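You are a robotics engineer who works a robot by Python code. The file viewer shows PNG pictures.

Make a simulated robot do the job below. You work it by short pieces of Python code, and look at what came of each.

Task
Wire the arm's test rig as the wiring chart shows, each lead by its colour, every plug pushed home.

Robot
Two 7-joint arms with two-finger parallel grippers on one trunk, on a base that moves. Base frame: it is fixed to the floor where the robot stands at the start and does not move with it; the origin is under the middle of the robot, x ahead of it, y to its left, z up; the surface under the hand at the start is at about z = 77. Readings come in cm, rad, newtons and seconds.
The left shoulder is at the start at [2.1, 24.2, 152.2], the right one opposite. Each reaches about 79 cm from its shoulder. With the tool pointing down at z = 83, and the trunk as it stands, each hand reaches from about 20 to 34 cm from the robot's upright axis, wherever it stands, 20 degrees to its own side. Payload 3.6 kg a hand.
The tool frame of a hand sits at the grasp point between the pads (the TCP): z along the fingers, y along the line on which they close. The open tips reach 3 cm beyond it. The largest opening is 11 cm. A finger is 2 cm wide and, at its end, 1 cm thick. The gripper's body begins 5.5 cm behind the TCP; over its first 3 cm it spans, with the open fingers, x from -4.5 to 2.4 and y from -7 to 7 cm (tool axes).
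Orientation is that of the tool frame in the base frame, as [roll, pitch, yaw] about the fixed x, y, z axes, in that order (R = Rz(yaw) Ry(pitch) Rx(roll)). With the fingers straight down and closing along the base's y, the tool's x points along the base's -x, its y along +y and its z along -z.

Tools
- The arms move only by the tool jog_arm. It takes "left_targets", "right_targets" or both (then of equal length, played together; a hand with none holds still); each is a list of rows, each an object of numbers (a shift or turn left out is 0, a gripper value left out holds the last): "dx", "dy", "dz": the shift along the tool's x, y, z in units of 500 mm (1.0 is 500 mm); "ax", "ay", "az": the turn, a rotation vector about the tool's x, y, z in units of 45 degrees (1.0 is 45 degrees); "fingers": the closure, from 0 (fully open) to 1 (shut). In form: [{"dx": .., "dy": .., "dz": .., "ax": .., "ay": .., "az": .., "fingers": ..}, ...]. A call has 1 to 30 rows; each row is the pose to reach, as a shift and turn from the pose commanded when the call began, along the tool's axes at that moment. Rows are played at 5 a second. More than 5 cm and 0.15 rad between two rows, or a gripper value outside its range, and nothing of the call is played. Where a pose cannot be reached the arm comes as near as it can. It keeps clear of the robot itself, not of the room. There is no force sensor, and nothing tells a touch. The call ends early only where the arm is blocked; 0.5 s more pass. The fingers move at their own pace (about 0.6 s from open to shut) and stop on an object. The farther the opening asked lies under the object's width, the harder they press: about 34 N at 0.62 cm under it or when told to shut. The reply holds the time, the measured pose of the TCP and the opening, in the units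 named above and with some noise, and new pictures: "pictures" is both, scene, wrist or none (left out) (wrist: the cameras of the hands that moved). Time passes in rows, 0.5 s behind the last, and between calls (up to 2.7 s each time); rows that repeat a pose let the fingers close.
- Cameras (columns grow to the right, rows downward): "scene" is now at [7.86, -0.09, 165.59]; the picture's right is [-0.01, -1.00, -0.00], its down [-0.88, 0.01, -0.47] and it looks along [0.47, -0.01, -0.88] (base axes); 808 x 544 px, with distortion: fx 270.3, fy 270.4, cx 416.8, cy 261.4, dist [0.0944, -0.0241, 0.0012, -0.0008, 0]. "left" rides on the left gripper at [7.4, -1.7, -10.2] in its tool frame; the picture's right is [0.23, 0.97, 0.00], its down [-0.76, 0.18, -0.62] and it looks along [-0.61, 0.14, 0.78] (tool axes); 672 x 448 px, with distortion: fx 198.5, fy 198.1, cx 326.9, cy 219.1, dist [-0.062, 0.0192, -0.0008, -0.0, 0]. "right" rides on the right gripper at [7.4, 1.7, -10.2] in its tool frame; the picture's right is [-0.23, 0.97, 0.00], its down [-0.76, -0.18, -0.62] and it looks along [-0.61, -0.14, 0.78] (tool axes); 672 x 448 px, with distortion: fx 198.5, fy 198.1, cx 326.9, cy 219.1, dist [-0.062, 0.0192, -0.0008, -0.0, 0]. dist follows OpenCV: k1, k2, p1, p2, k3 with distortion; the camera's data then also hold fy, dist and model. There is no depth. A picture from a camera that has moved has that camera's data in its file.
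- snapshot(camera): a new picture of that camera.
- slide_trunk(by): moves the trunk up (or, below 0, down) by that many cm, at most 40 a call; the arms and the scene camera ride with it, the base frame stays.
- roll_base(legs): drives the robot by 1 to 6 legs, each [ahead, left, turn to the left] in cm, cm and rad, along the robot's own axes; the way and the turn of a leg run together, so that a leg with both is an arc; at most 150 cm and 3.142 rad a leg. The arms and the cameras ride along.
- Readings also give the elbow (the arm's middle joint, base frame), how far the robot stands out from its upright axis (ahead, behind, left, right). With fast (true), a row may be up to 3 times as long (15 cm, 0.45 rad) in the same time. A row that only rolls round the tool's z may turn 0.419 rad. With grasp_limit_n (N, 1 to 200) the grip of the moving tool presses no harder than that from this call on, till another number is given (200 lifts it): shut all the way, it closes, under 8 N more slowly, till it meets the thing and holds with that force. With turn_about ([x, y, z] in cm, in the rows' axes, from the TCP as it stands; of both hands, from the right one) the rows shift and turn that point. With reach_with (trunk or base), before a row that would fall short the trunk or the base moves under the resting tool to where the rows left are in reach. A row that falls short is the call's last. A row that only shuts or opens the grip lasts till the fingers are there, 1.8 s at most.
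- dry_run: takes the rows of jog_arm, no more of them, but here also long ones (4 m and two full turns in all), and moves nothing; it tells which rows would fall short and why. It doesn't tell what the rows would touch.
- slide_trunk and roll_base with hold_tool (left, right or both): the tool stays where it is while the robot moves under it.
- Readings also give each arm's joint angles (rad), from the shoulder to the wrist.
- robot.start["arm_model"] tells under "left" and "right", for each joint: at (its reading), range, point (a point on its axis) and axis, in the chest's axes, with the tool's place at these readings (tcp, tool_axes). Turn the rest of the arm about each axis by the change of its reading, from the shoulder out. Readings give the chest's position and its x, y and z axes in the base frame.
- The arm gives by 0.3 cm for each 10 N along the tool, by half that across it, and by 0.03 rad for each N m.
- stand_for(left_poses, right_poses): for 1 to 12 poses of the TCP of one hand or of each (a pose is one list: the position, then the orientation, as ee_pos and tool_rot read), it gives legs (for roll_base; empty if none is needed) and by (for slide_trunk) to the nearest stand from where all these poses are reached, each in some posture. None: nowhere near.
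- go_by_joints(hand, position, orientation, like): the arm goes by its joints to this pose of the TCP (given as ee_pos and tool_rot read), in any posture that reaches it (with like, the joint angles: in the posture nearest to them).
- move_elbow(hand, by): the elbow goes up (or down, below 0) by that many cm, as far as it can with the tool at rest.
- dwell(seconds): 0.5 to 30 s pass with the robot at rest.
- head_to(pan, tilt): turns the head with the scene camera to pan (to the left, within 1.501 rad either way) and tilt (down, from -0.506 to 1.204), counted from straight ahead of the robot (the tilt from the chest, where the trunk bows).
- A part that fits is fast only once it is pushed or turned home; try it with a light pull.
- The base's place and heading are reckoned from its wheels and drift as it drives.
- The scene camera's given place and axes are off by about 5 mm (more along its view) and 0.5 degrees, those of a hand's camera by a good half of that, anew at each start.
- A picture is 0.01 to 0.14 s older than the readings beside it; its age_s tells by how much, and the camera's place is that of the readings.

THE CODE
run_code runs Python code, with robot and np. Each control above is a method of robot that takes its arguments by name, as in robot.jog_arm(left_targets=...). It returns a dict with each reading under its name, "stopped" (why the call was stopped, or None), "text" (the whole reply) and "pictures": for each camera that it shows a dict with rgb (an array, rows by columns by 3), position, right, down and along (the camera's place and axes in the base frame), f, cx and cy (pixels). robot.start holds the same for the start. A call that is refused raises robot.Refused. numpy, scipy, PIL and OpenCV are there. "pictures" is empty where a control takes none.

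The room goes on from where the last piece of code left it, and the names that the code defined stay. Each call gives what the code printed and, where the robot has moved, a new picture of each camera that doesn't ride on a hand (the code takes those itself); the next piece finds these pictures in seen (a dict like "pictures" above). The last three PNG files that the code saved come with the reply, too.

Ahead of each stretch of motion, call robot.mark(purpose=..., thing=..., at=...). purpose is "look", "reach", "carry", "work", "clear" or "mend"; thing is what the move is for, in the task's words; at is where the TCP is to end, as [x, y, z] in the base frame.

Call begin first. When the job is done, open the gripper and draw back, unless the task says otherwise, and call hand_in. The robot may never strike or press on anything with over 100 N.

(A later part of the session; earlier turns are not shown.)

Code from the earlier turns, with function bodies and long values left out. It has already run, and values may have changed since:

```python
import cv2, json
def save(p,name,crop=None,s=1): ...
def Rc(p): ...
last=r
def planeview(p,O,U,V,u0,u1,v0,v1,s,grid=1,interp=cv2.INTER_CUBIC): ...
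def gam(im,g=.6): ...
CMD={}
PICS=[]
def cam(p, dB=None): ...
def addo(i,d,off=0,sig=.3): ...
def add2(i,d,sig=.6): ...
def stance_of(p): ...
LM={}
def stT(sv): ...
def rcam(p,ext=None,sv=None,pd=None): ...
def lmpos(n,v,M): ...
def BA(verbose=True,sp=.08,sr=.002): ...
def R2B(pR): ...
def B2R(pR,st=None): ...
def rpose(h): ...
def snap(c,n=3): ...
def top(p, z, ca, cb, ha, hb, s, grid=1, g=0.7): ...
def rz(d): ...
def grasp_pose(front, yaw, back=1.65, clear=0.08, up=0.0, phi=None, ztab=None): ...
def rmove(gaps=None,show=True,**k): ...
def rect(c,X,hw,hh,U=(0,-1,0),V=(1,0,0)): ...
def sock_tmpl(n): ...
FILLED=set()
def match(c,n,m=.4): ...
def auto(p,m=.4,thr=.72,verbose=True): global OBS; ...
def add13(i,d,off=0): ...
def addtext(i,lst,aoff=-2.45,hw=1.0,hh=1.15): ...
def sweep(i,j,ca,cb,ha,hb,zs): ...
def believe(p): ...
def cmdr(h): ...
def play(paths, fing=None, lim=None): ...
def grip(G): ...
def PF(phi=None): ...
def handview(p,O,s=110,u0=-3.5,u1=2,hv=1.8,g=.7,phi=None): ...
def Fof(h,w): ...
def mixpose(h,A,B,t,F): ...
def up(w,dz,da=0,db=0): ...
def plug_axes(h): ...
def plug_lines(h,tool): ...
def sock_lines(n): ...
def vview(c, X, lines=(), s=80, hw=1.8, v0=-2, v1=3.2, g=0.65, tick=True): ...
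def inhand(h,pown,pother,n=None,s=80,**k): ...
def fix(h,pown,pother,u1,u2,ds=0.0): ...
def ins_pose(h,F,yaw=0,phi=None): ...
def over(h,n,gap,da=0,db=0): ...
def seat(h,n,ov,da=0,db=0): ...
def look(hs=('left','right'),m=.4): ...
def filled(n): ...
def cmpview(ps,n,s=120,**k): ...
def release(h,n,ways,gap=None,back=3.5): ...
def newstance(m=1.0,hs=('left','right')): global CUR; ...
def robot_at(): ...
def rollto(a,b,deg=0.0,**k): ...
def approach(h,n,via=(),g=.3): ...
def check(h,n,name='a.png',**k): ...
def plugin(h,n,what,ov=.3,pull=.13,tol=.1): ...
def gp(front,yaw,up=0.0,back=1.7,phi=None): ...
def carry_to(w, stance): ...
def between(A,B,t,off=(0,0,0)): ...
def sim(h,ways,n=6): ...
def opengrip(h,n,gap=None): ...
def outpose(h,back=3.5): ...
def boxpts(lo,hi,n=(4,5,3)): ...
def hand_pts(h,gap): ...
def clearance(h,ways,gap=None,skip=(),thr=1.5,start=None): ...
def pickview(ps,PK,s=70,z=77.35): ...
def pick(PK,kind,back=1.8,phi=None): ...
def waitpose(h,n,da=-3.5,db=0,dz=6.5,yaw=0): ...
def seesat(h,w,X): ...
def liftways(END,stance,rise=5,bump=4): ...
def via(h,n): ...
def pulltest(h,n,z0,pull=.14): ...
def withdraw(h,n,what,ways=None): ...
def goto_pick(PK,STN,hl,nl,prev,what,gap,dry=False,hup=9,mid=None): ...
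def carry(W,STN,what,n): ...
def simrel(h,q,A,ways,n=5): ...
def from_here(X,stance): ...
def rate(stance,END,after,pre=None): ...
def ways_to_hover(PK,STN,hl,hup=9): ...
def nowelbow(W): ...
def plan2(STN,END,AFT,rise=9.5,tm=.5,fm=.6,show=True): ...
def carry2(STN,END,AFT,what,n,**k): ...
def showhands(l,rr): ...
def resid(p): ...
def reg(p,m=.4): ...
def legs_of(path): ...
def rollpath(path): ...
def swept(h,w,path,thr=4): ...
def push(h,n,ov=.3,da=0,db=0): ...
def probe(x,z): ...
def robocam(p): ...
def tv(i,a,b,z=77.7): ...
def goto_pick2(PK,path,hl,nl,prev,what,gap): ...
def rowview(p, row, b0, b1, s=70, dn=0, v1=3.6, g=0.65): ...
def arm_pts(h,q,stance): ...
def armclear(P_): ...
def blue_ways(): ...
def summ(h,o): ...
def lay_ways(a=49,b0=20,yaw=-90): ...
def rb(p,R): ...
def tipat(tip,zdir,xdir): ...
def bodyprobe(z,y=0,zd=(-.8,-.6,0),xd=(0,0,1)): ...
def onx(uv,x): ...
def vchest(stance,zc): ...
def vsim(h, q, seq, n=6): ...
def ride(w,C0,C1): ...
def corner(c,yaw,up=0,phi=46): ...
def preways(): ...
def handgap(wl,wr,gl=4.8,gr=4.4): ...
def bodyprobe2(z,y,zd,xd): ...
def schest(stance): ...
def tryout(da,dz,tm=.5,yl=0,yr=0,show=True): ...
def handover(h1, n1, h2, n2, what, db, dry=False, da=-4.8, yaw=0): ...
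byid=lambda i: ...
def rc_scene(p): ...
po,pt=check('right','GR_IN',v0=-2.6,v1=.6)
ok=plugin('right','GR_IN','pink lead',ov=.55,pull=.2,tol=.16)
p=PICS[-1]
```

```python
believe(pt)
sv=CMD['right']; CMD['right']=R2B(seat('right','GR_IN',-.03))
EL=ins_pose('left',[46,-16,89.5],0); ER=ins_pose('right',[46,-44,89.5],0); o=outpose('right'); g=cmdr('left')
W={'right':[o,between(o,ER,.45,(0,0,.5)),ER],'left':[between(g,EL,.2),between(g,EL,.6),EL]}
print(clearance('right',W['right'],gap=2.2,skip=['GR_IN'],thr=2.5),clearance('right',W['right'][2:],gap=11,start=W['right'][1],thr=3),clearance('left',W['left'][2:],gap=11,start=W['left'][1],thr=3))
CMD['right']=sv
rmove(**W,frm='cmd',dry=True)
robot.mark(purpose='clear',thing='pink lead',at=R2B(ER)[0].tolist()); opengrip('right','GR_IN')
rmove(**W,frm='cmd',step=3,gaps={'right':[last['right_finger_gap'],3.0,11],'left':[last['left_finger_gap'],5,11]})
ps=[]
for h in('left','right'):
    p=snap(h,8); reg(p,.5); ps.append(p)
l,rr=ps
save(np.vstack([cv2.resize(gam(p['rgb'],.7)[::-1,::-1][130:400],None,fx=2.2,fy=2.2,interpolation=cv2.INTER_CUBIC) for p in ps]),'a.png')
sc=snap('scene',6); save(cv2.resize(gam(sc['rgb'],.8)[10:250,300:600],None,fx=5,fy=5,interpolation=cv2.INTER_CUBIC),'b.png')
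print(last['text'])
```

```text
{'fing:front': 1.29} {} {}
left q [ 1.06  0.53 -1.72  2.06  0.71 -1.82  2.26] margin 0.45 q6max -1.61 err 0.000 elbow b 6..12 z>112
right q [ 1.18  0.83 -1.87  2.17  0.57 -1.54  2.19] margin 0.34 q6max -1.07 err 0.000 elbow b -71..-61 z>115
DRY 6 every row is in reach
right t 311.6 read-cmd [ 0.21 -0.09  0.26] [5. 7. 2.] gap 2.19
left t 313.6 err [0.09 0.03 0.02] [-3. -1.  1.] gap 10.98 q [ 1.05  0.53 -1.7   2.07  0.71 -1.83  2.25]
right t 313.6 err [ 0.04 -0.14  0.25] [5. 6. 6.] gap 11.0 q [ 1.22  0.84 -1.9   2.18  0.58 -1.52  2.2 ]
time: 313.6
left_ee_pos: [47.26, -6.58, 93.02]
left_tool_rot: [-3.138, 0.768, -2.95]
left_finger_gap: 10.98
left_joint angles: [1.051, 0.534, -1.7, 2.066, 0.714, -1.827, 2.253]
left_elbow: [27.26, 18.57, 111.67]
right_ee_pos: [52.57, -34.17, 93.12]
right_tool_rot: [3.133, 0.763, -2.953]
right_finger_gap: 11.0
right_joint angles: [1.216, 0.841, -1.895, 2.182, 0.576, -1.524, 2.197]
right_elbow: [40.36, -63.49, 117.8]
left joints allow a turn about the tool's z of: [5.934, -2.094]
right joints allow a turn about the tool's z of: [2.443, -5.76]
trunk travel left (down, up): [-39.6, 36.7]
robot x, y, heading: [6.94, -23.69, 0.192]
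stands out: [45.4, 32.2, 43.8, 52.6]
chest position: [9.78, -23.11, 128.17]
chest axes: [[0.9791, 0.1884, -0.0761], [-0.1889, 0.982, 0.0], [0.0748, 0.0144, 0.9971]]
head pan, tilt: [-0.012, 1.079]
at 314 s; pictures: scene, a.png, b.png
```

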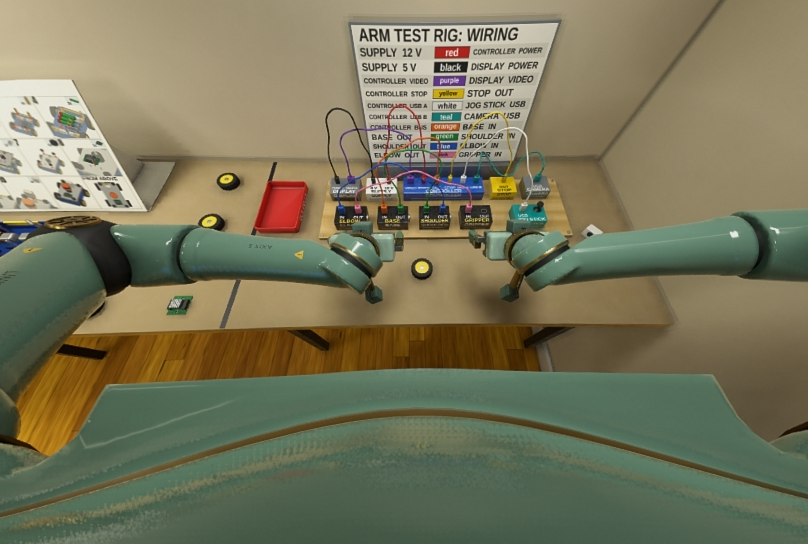

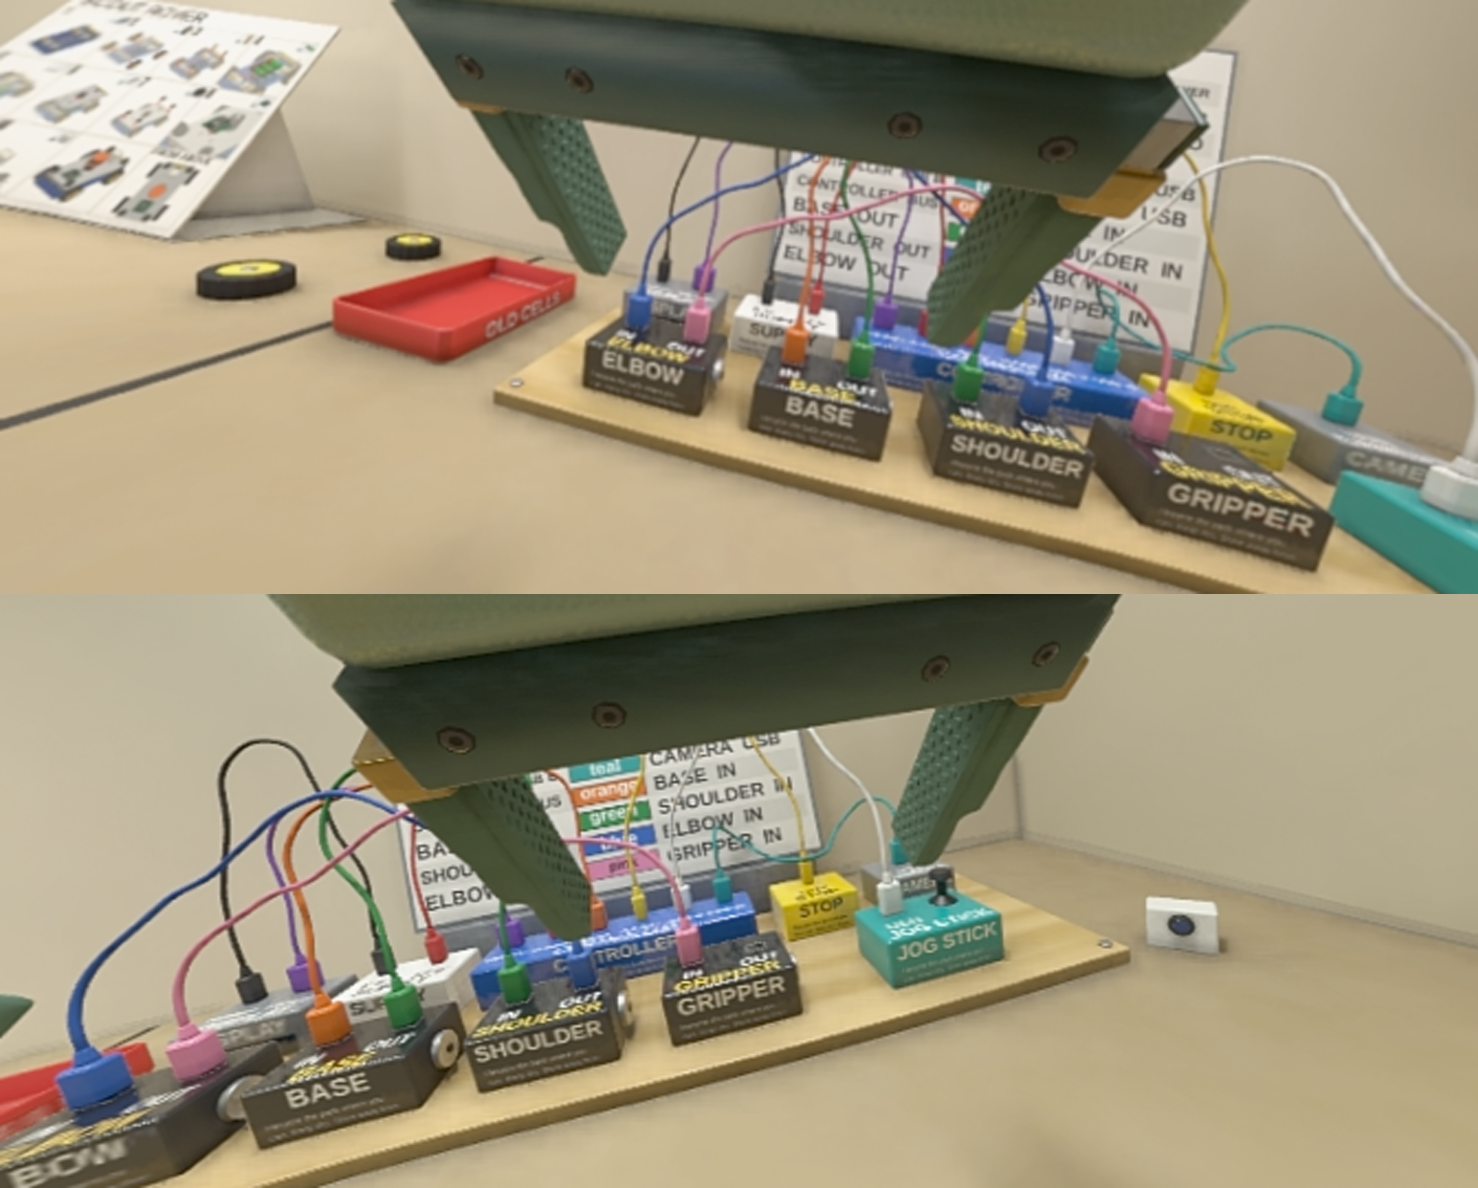

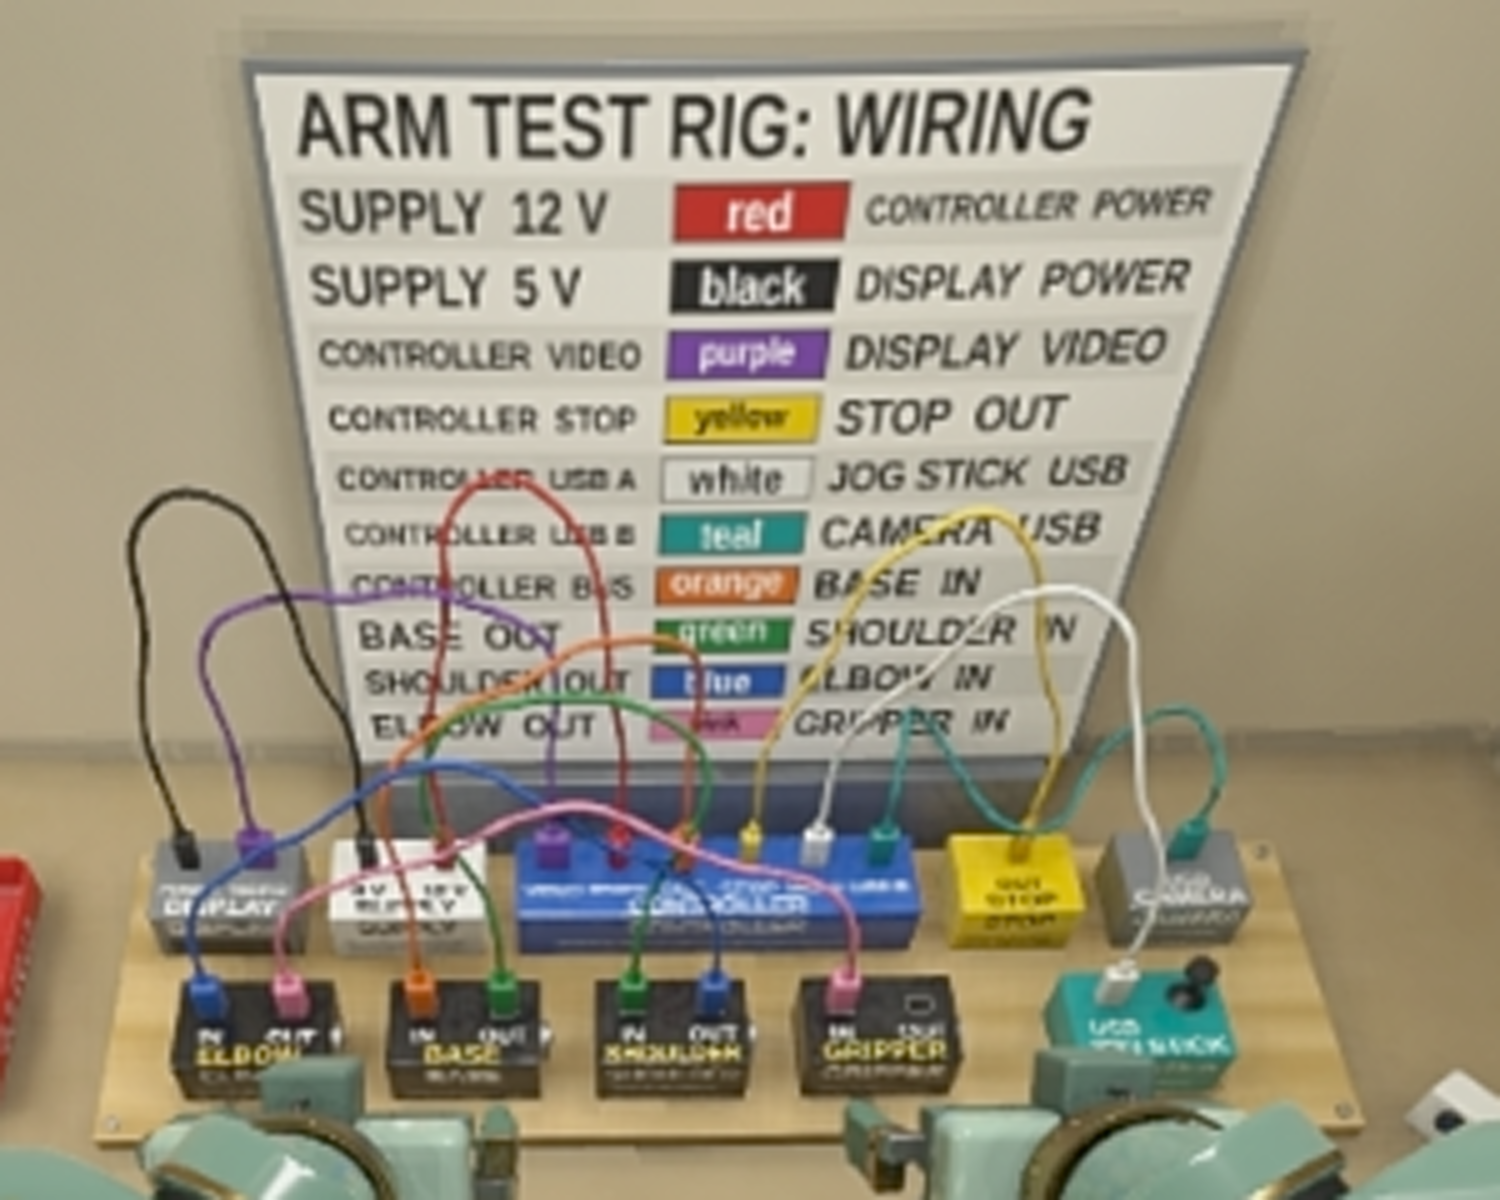

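```python
print({n:LM[n].round(1).tolist() for n in FILLED}, len(FILLED))
rows_=[rowview(byid(176),'B',-2,-23,s=66,dn=.5,v1=3.3),rowview(byid(177),'B',-20,-41,s=66,dn=.5,v1=3.3),rowview(byid(178),'B',-22,-43,s=66,dn=.5,v1=3.3),rowview(byid(180),'B',-42,-63,s=66,dn=.5,v1=3.3),rowview(rr,'B',-33,-54,s=66,dn=.5,v1=3.3)]
save(np.vstack(rows_),'a.png')
save(np.vstack([rowview(l,'F',-3,-24,s=66,dn=.62,v1=3.3),rowview(rr,'F',-24,-45,s=66,dn=.62,v1=3.3),rowview(byid(180),'F',-39,-60,s=66,dn=.45,v1=3.3),rowview(byid(165),'B',-30,-51,s=66,dn=.42,v1=3.3),rowview(l,'B',-2,-23,s=66,dn=.5,v1=3.3)]),'b.png')
```

```text
{'DPOW': [70.2, -3.5, 81.7], 'USBA': [70.2, -39.7, 81.7], 'USBB': [70.2, -43.5, 81.7], 'SH_IN': [59.8, -28.8, 81.7], 'CPOW': [70.2, -28.3, 81.7], 'V12': [70.2, -18.2, 81.7], 'V5': [70.2, -13.8, 81.7], 'CSTOP': [70.2, -35.9, 81.7], 'JOG': [59.8, -55.0, 81.7], 'DVID': [70.2, -7.5, 81.7], 'CAM': [70.2, -61.1, 81.7], 'EL_IN': [59.8, -5.7, 81.7], 'SH_OUT': [59.8, -33.2, 81.7], 'BUS': [70.2, -32.1, 81.7], 'CVID': [70.2, -24.5, 81.7], 'EL_OUT': [59.8, -10.2, 81.7], 'BA_IN': [59.8, -17.3, 81.7], 'BA_OUT': [59.8, -21.7, 81.7], 'STOP': [70.2, -51.5, 81.7], 'GR_IN': [59.8, -40.3, 81.7]} 20
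at 314 s; pictures: a.png, b.png
```

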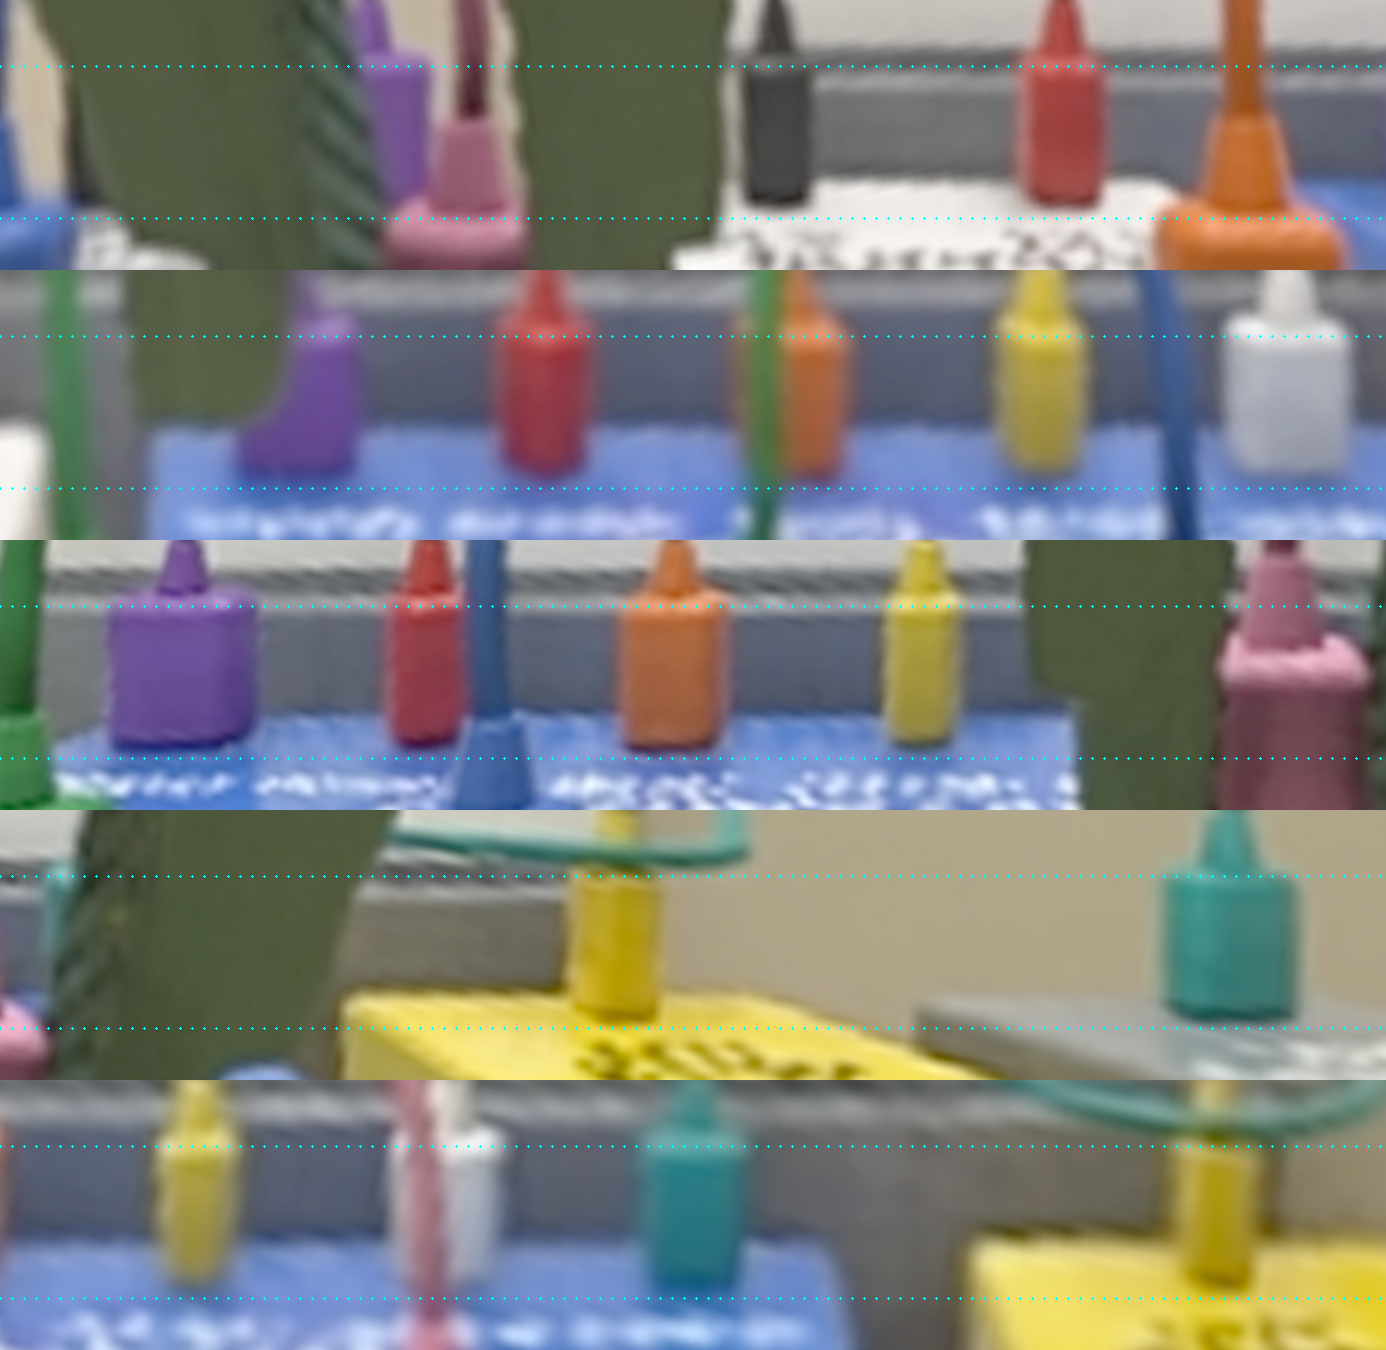

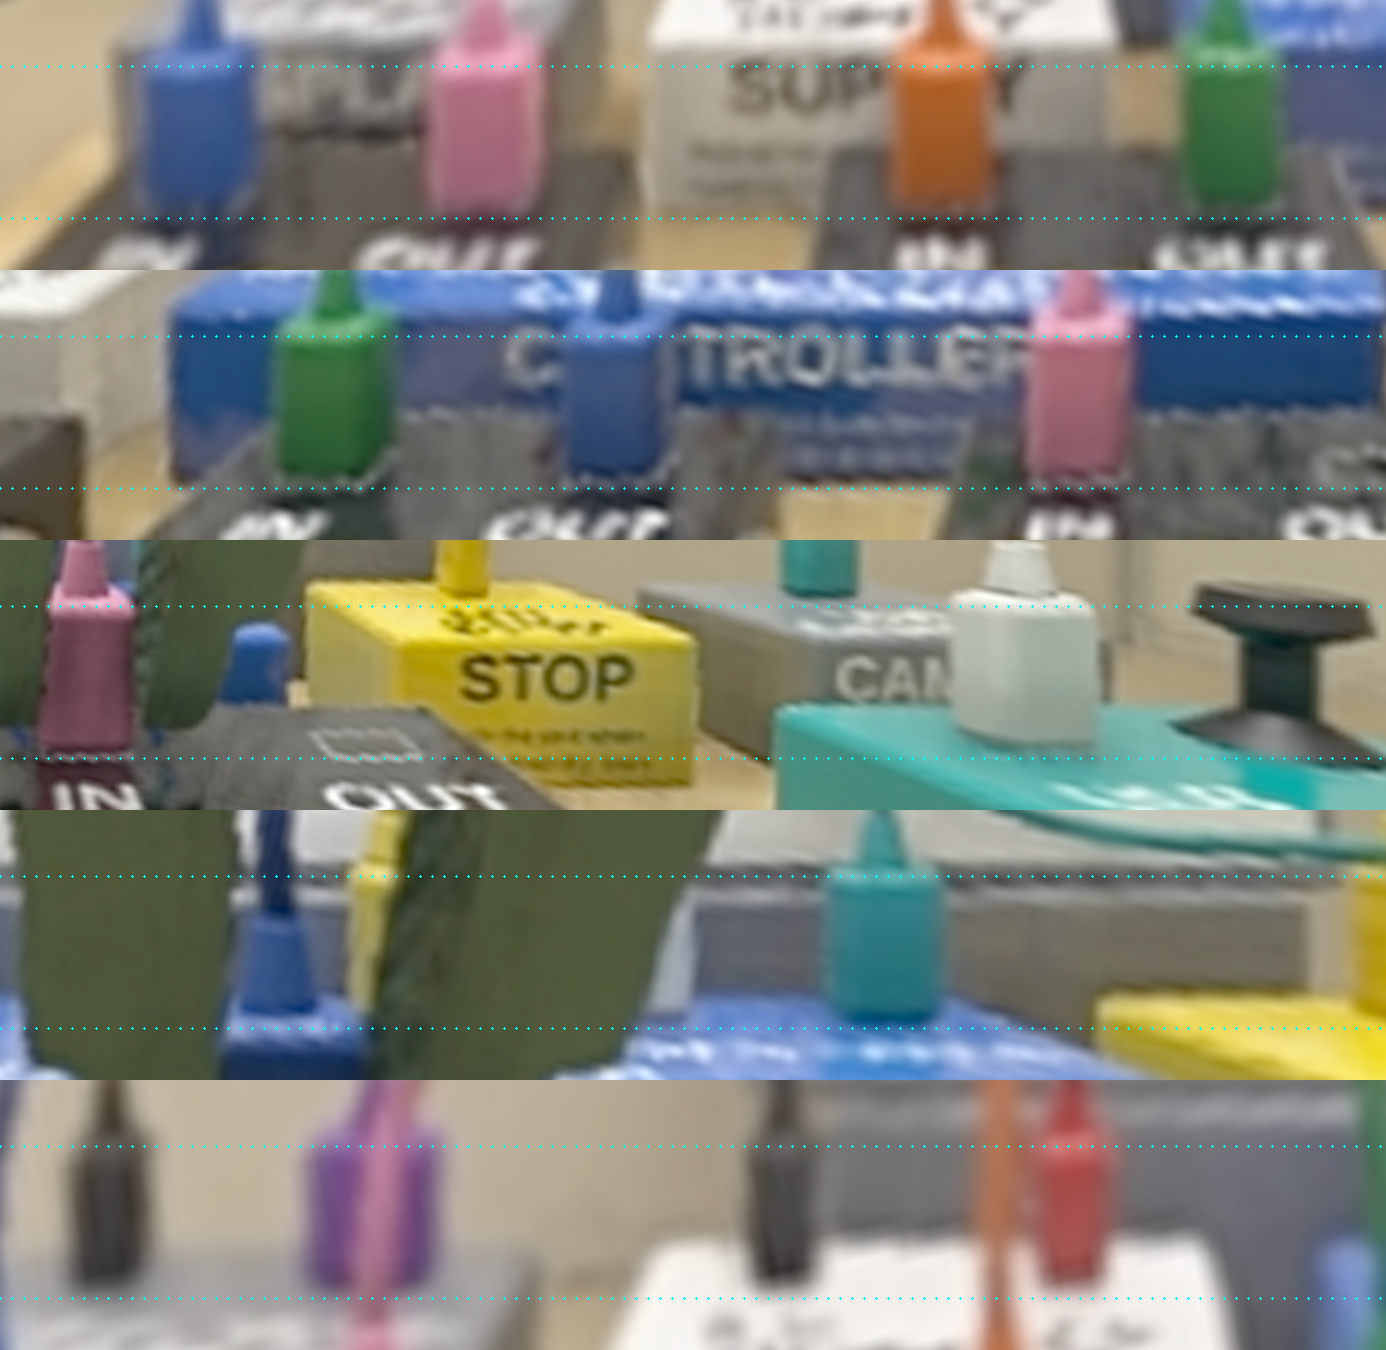

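```python
s0=[p for p in PICS if p['cam']=='scene'][0]
save(np.vstack([gam(planeview(rc_scene(p),[0,0,78],[0,-1,0],[1,0,0],-62,84,28,86,10,10),.8) for p in(s0,sc)]),'a.png')
```

```text
Traceback (most recent call last):
  File "code139", line 2, in <module>
    save(np.vstack([gam(planeview(rc_scene(p),[0,0,78],[0,-1,0],[1,0,0],-62,84,28,86,10,10),.8) for p in(s0,sc)]),'a.png')
                                  ~~~~~~~~^^^
  File "code129", line 4, in rc_scene
    c=dict(p); st=ST[p['st']]; R=np.c_[p['right'],p['down'],p['along']]; x,R=B2R((np.array(p['position'],float),R),st); c['position']=x; c['right'],c['down'],c['along']=R.T; return c
                                                                             ~~~^^^^^^^^^^^^^^^^^^^^^^^^^^^^^^^^^^^^^^
  File "code20", line 6, in B2R
    Q,t=stT(ST[CUR if st is None else st]); return Q@np.array(pR[0],float)+t,Q@pR[1]
            ~~^^^^^^^^^^^^^^^^^^^^^^^^^^^
TypeError: unhashable type: 'numpy.ndarray'
at 314 s; pictures: none, as the robot has not moved
```

```python
def rc_scene(p):
    c=dict(p); R=np.c_[p['right'],p['down'],p['along']]; x,R=B2R((np.array(p['position'],float),R),p['st']); c['position']=x; c['right'],c['down'],c['along']=R.T; return c
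s00=dict(robot.start['pictures']['scene']); s00['st']=0
save(np.vstack([gam(planeview(rc_scene(p),[0,0,78],[0,-1,0],[1,0,0],-62,84,28,86,9,10),.8) for p in(s00,sc)]),'a.png')
```

```text
at 314 s; pictures: a.png
```

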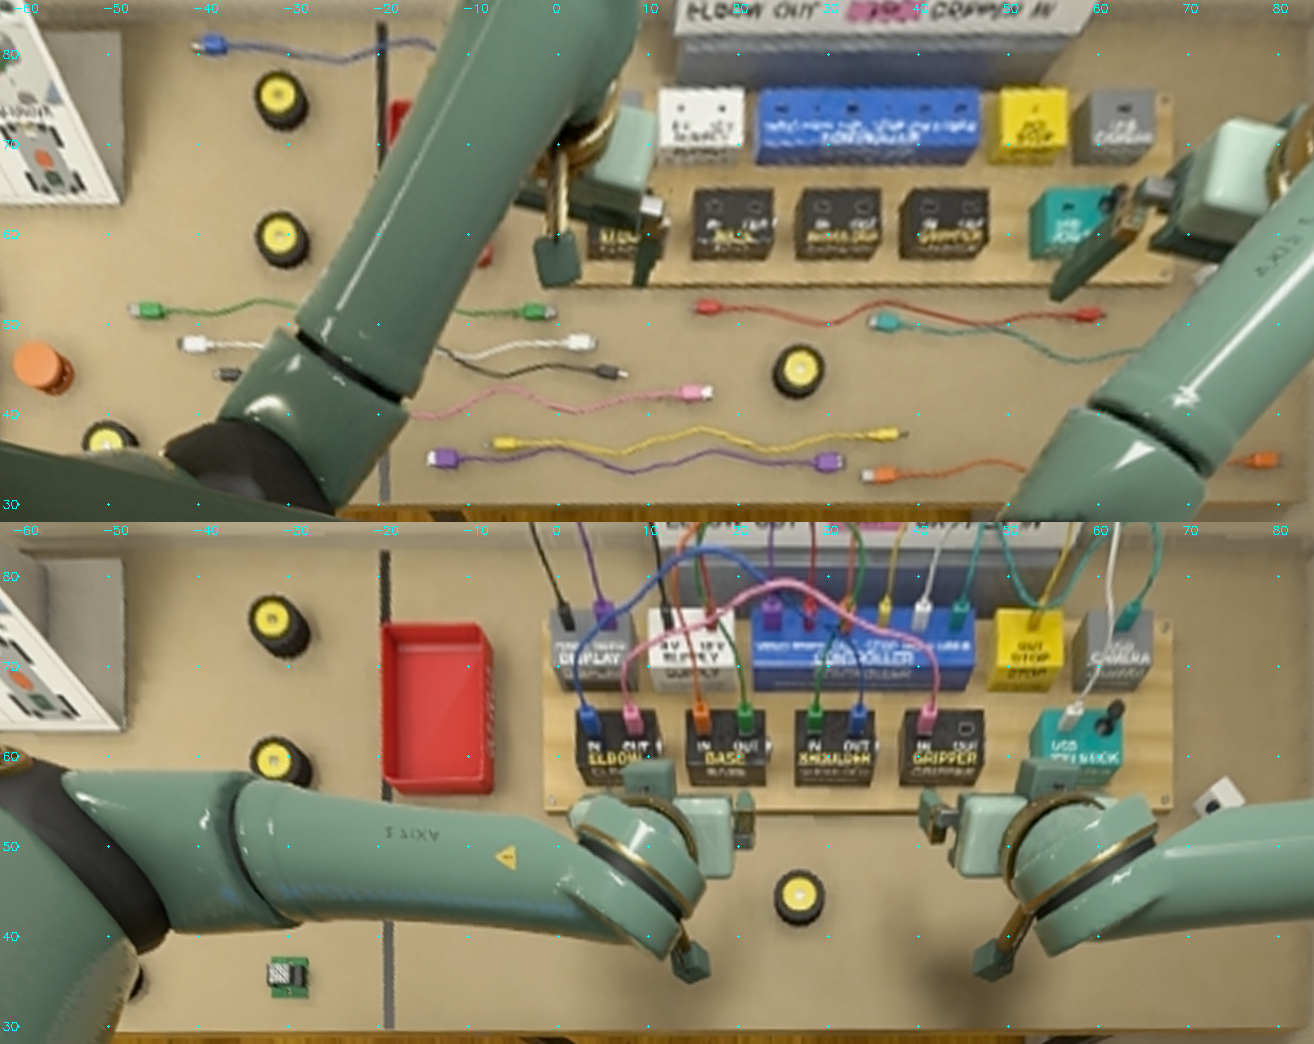

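Request:
hand_in()

```text
Handed in.
```

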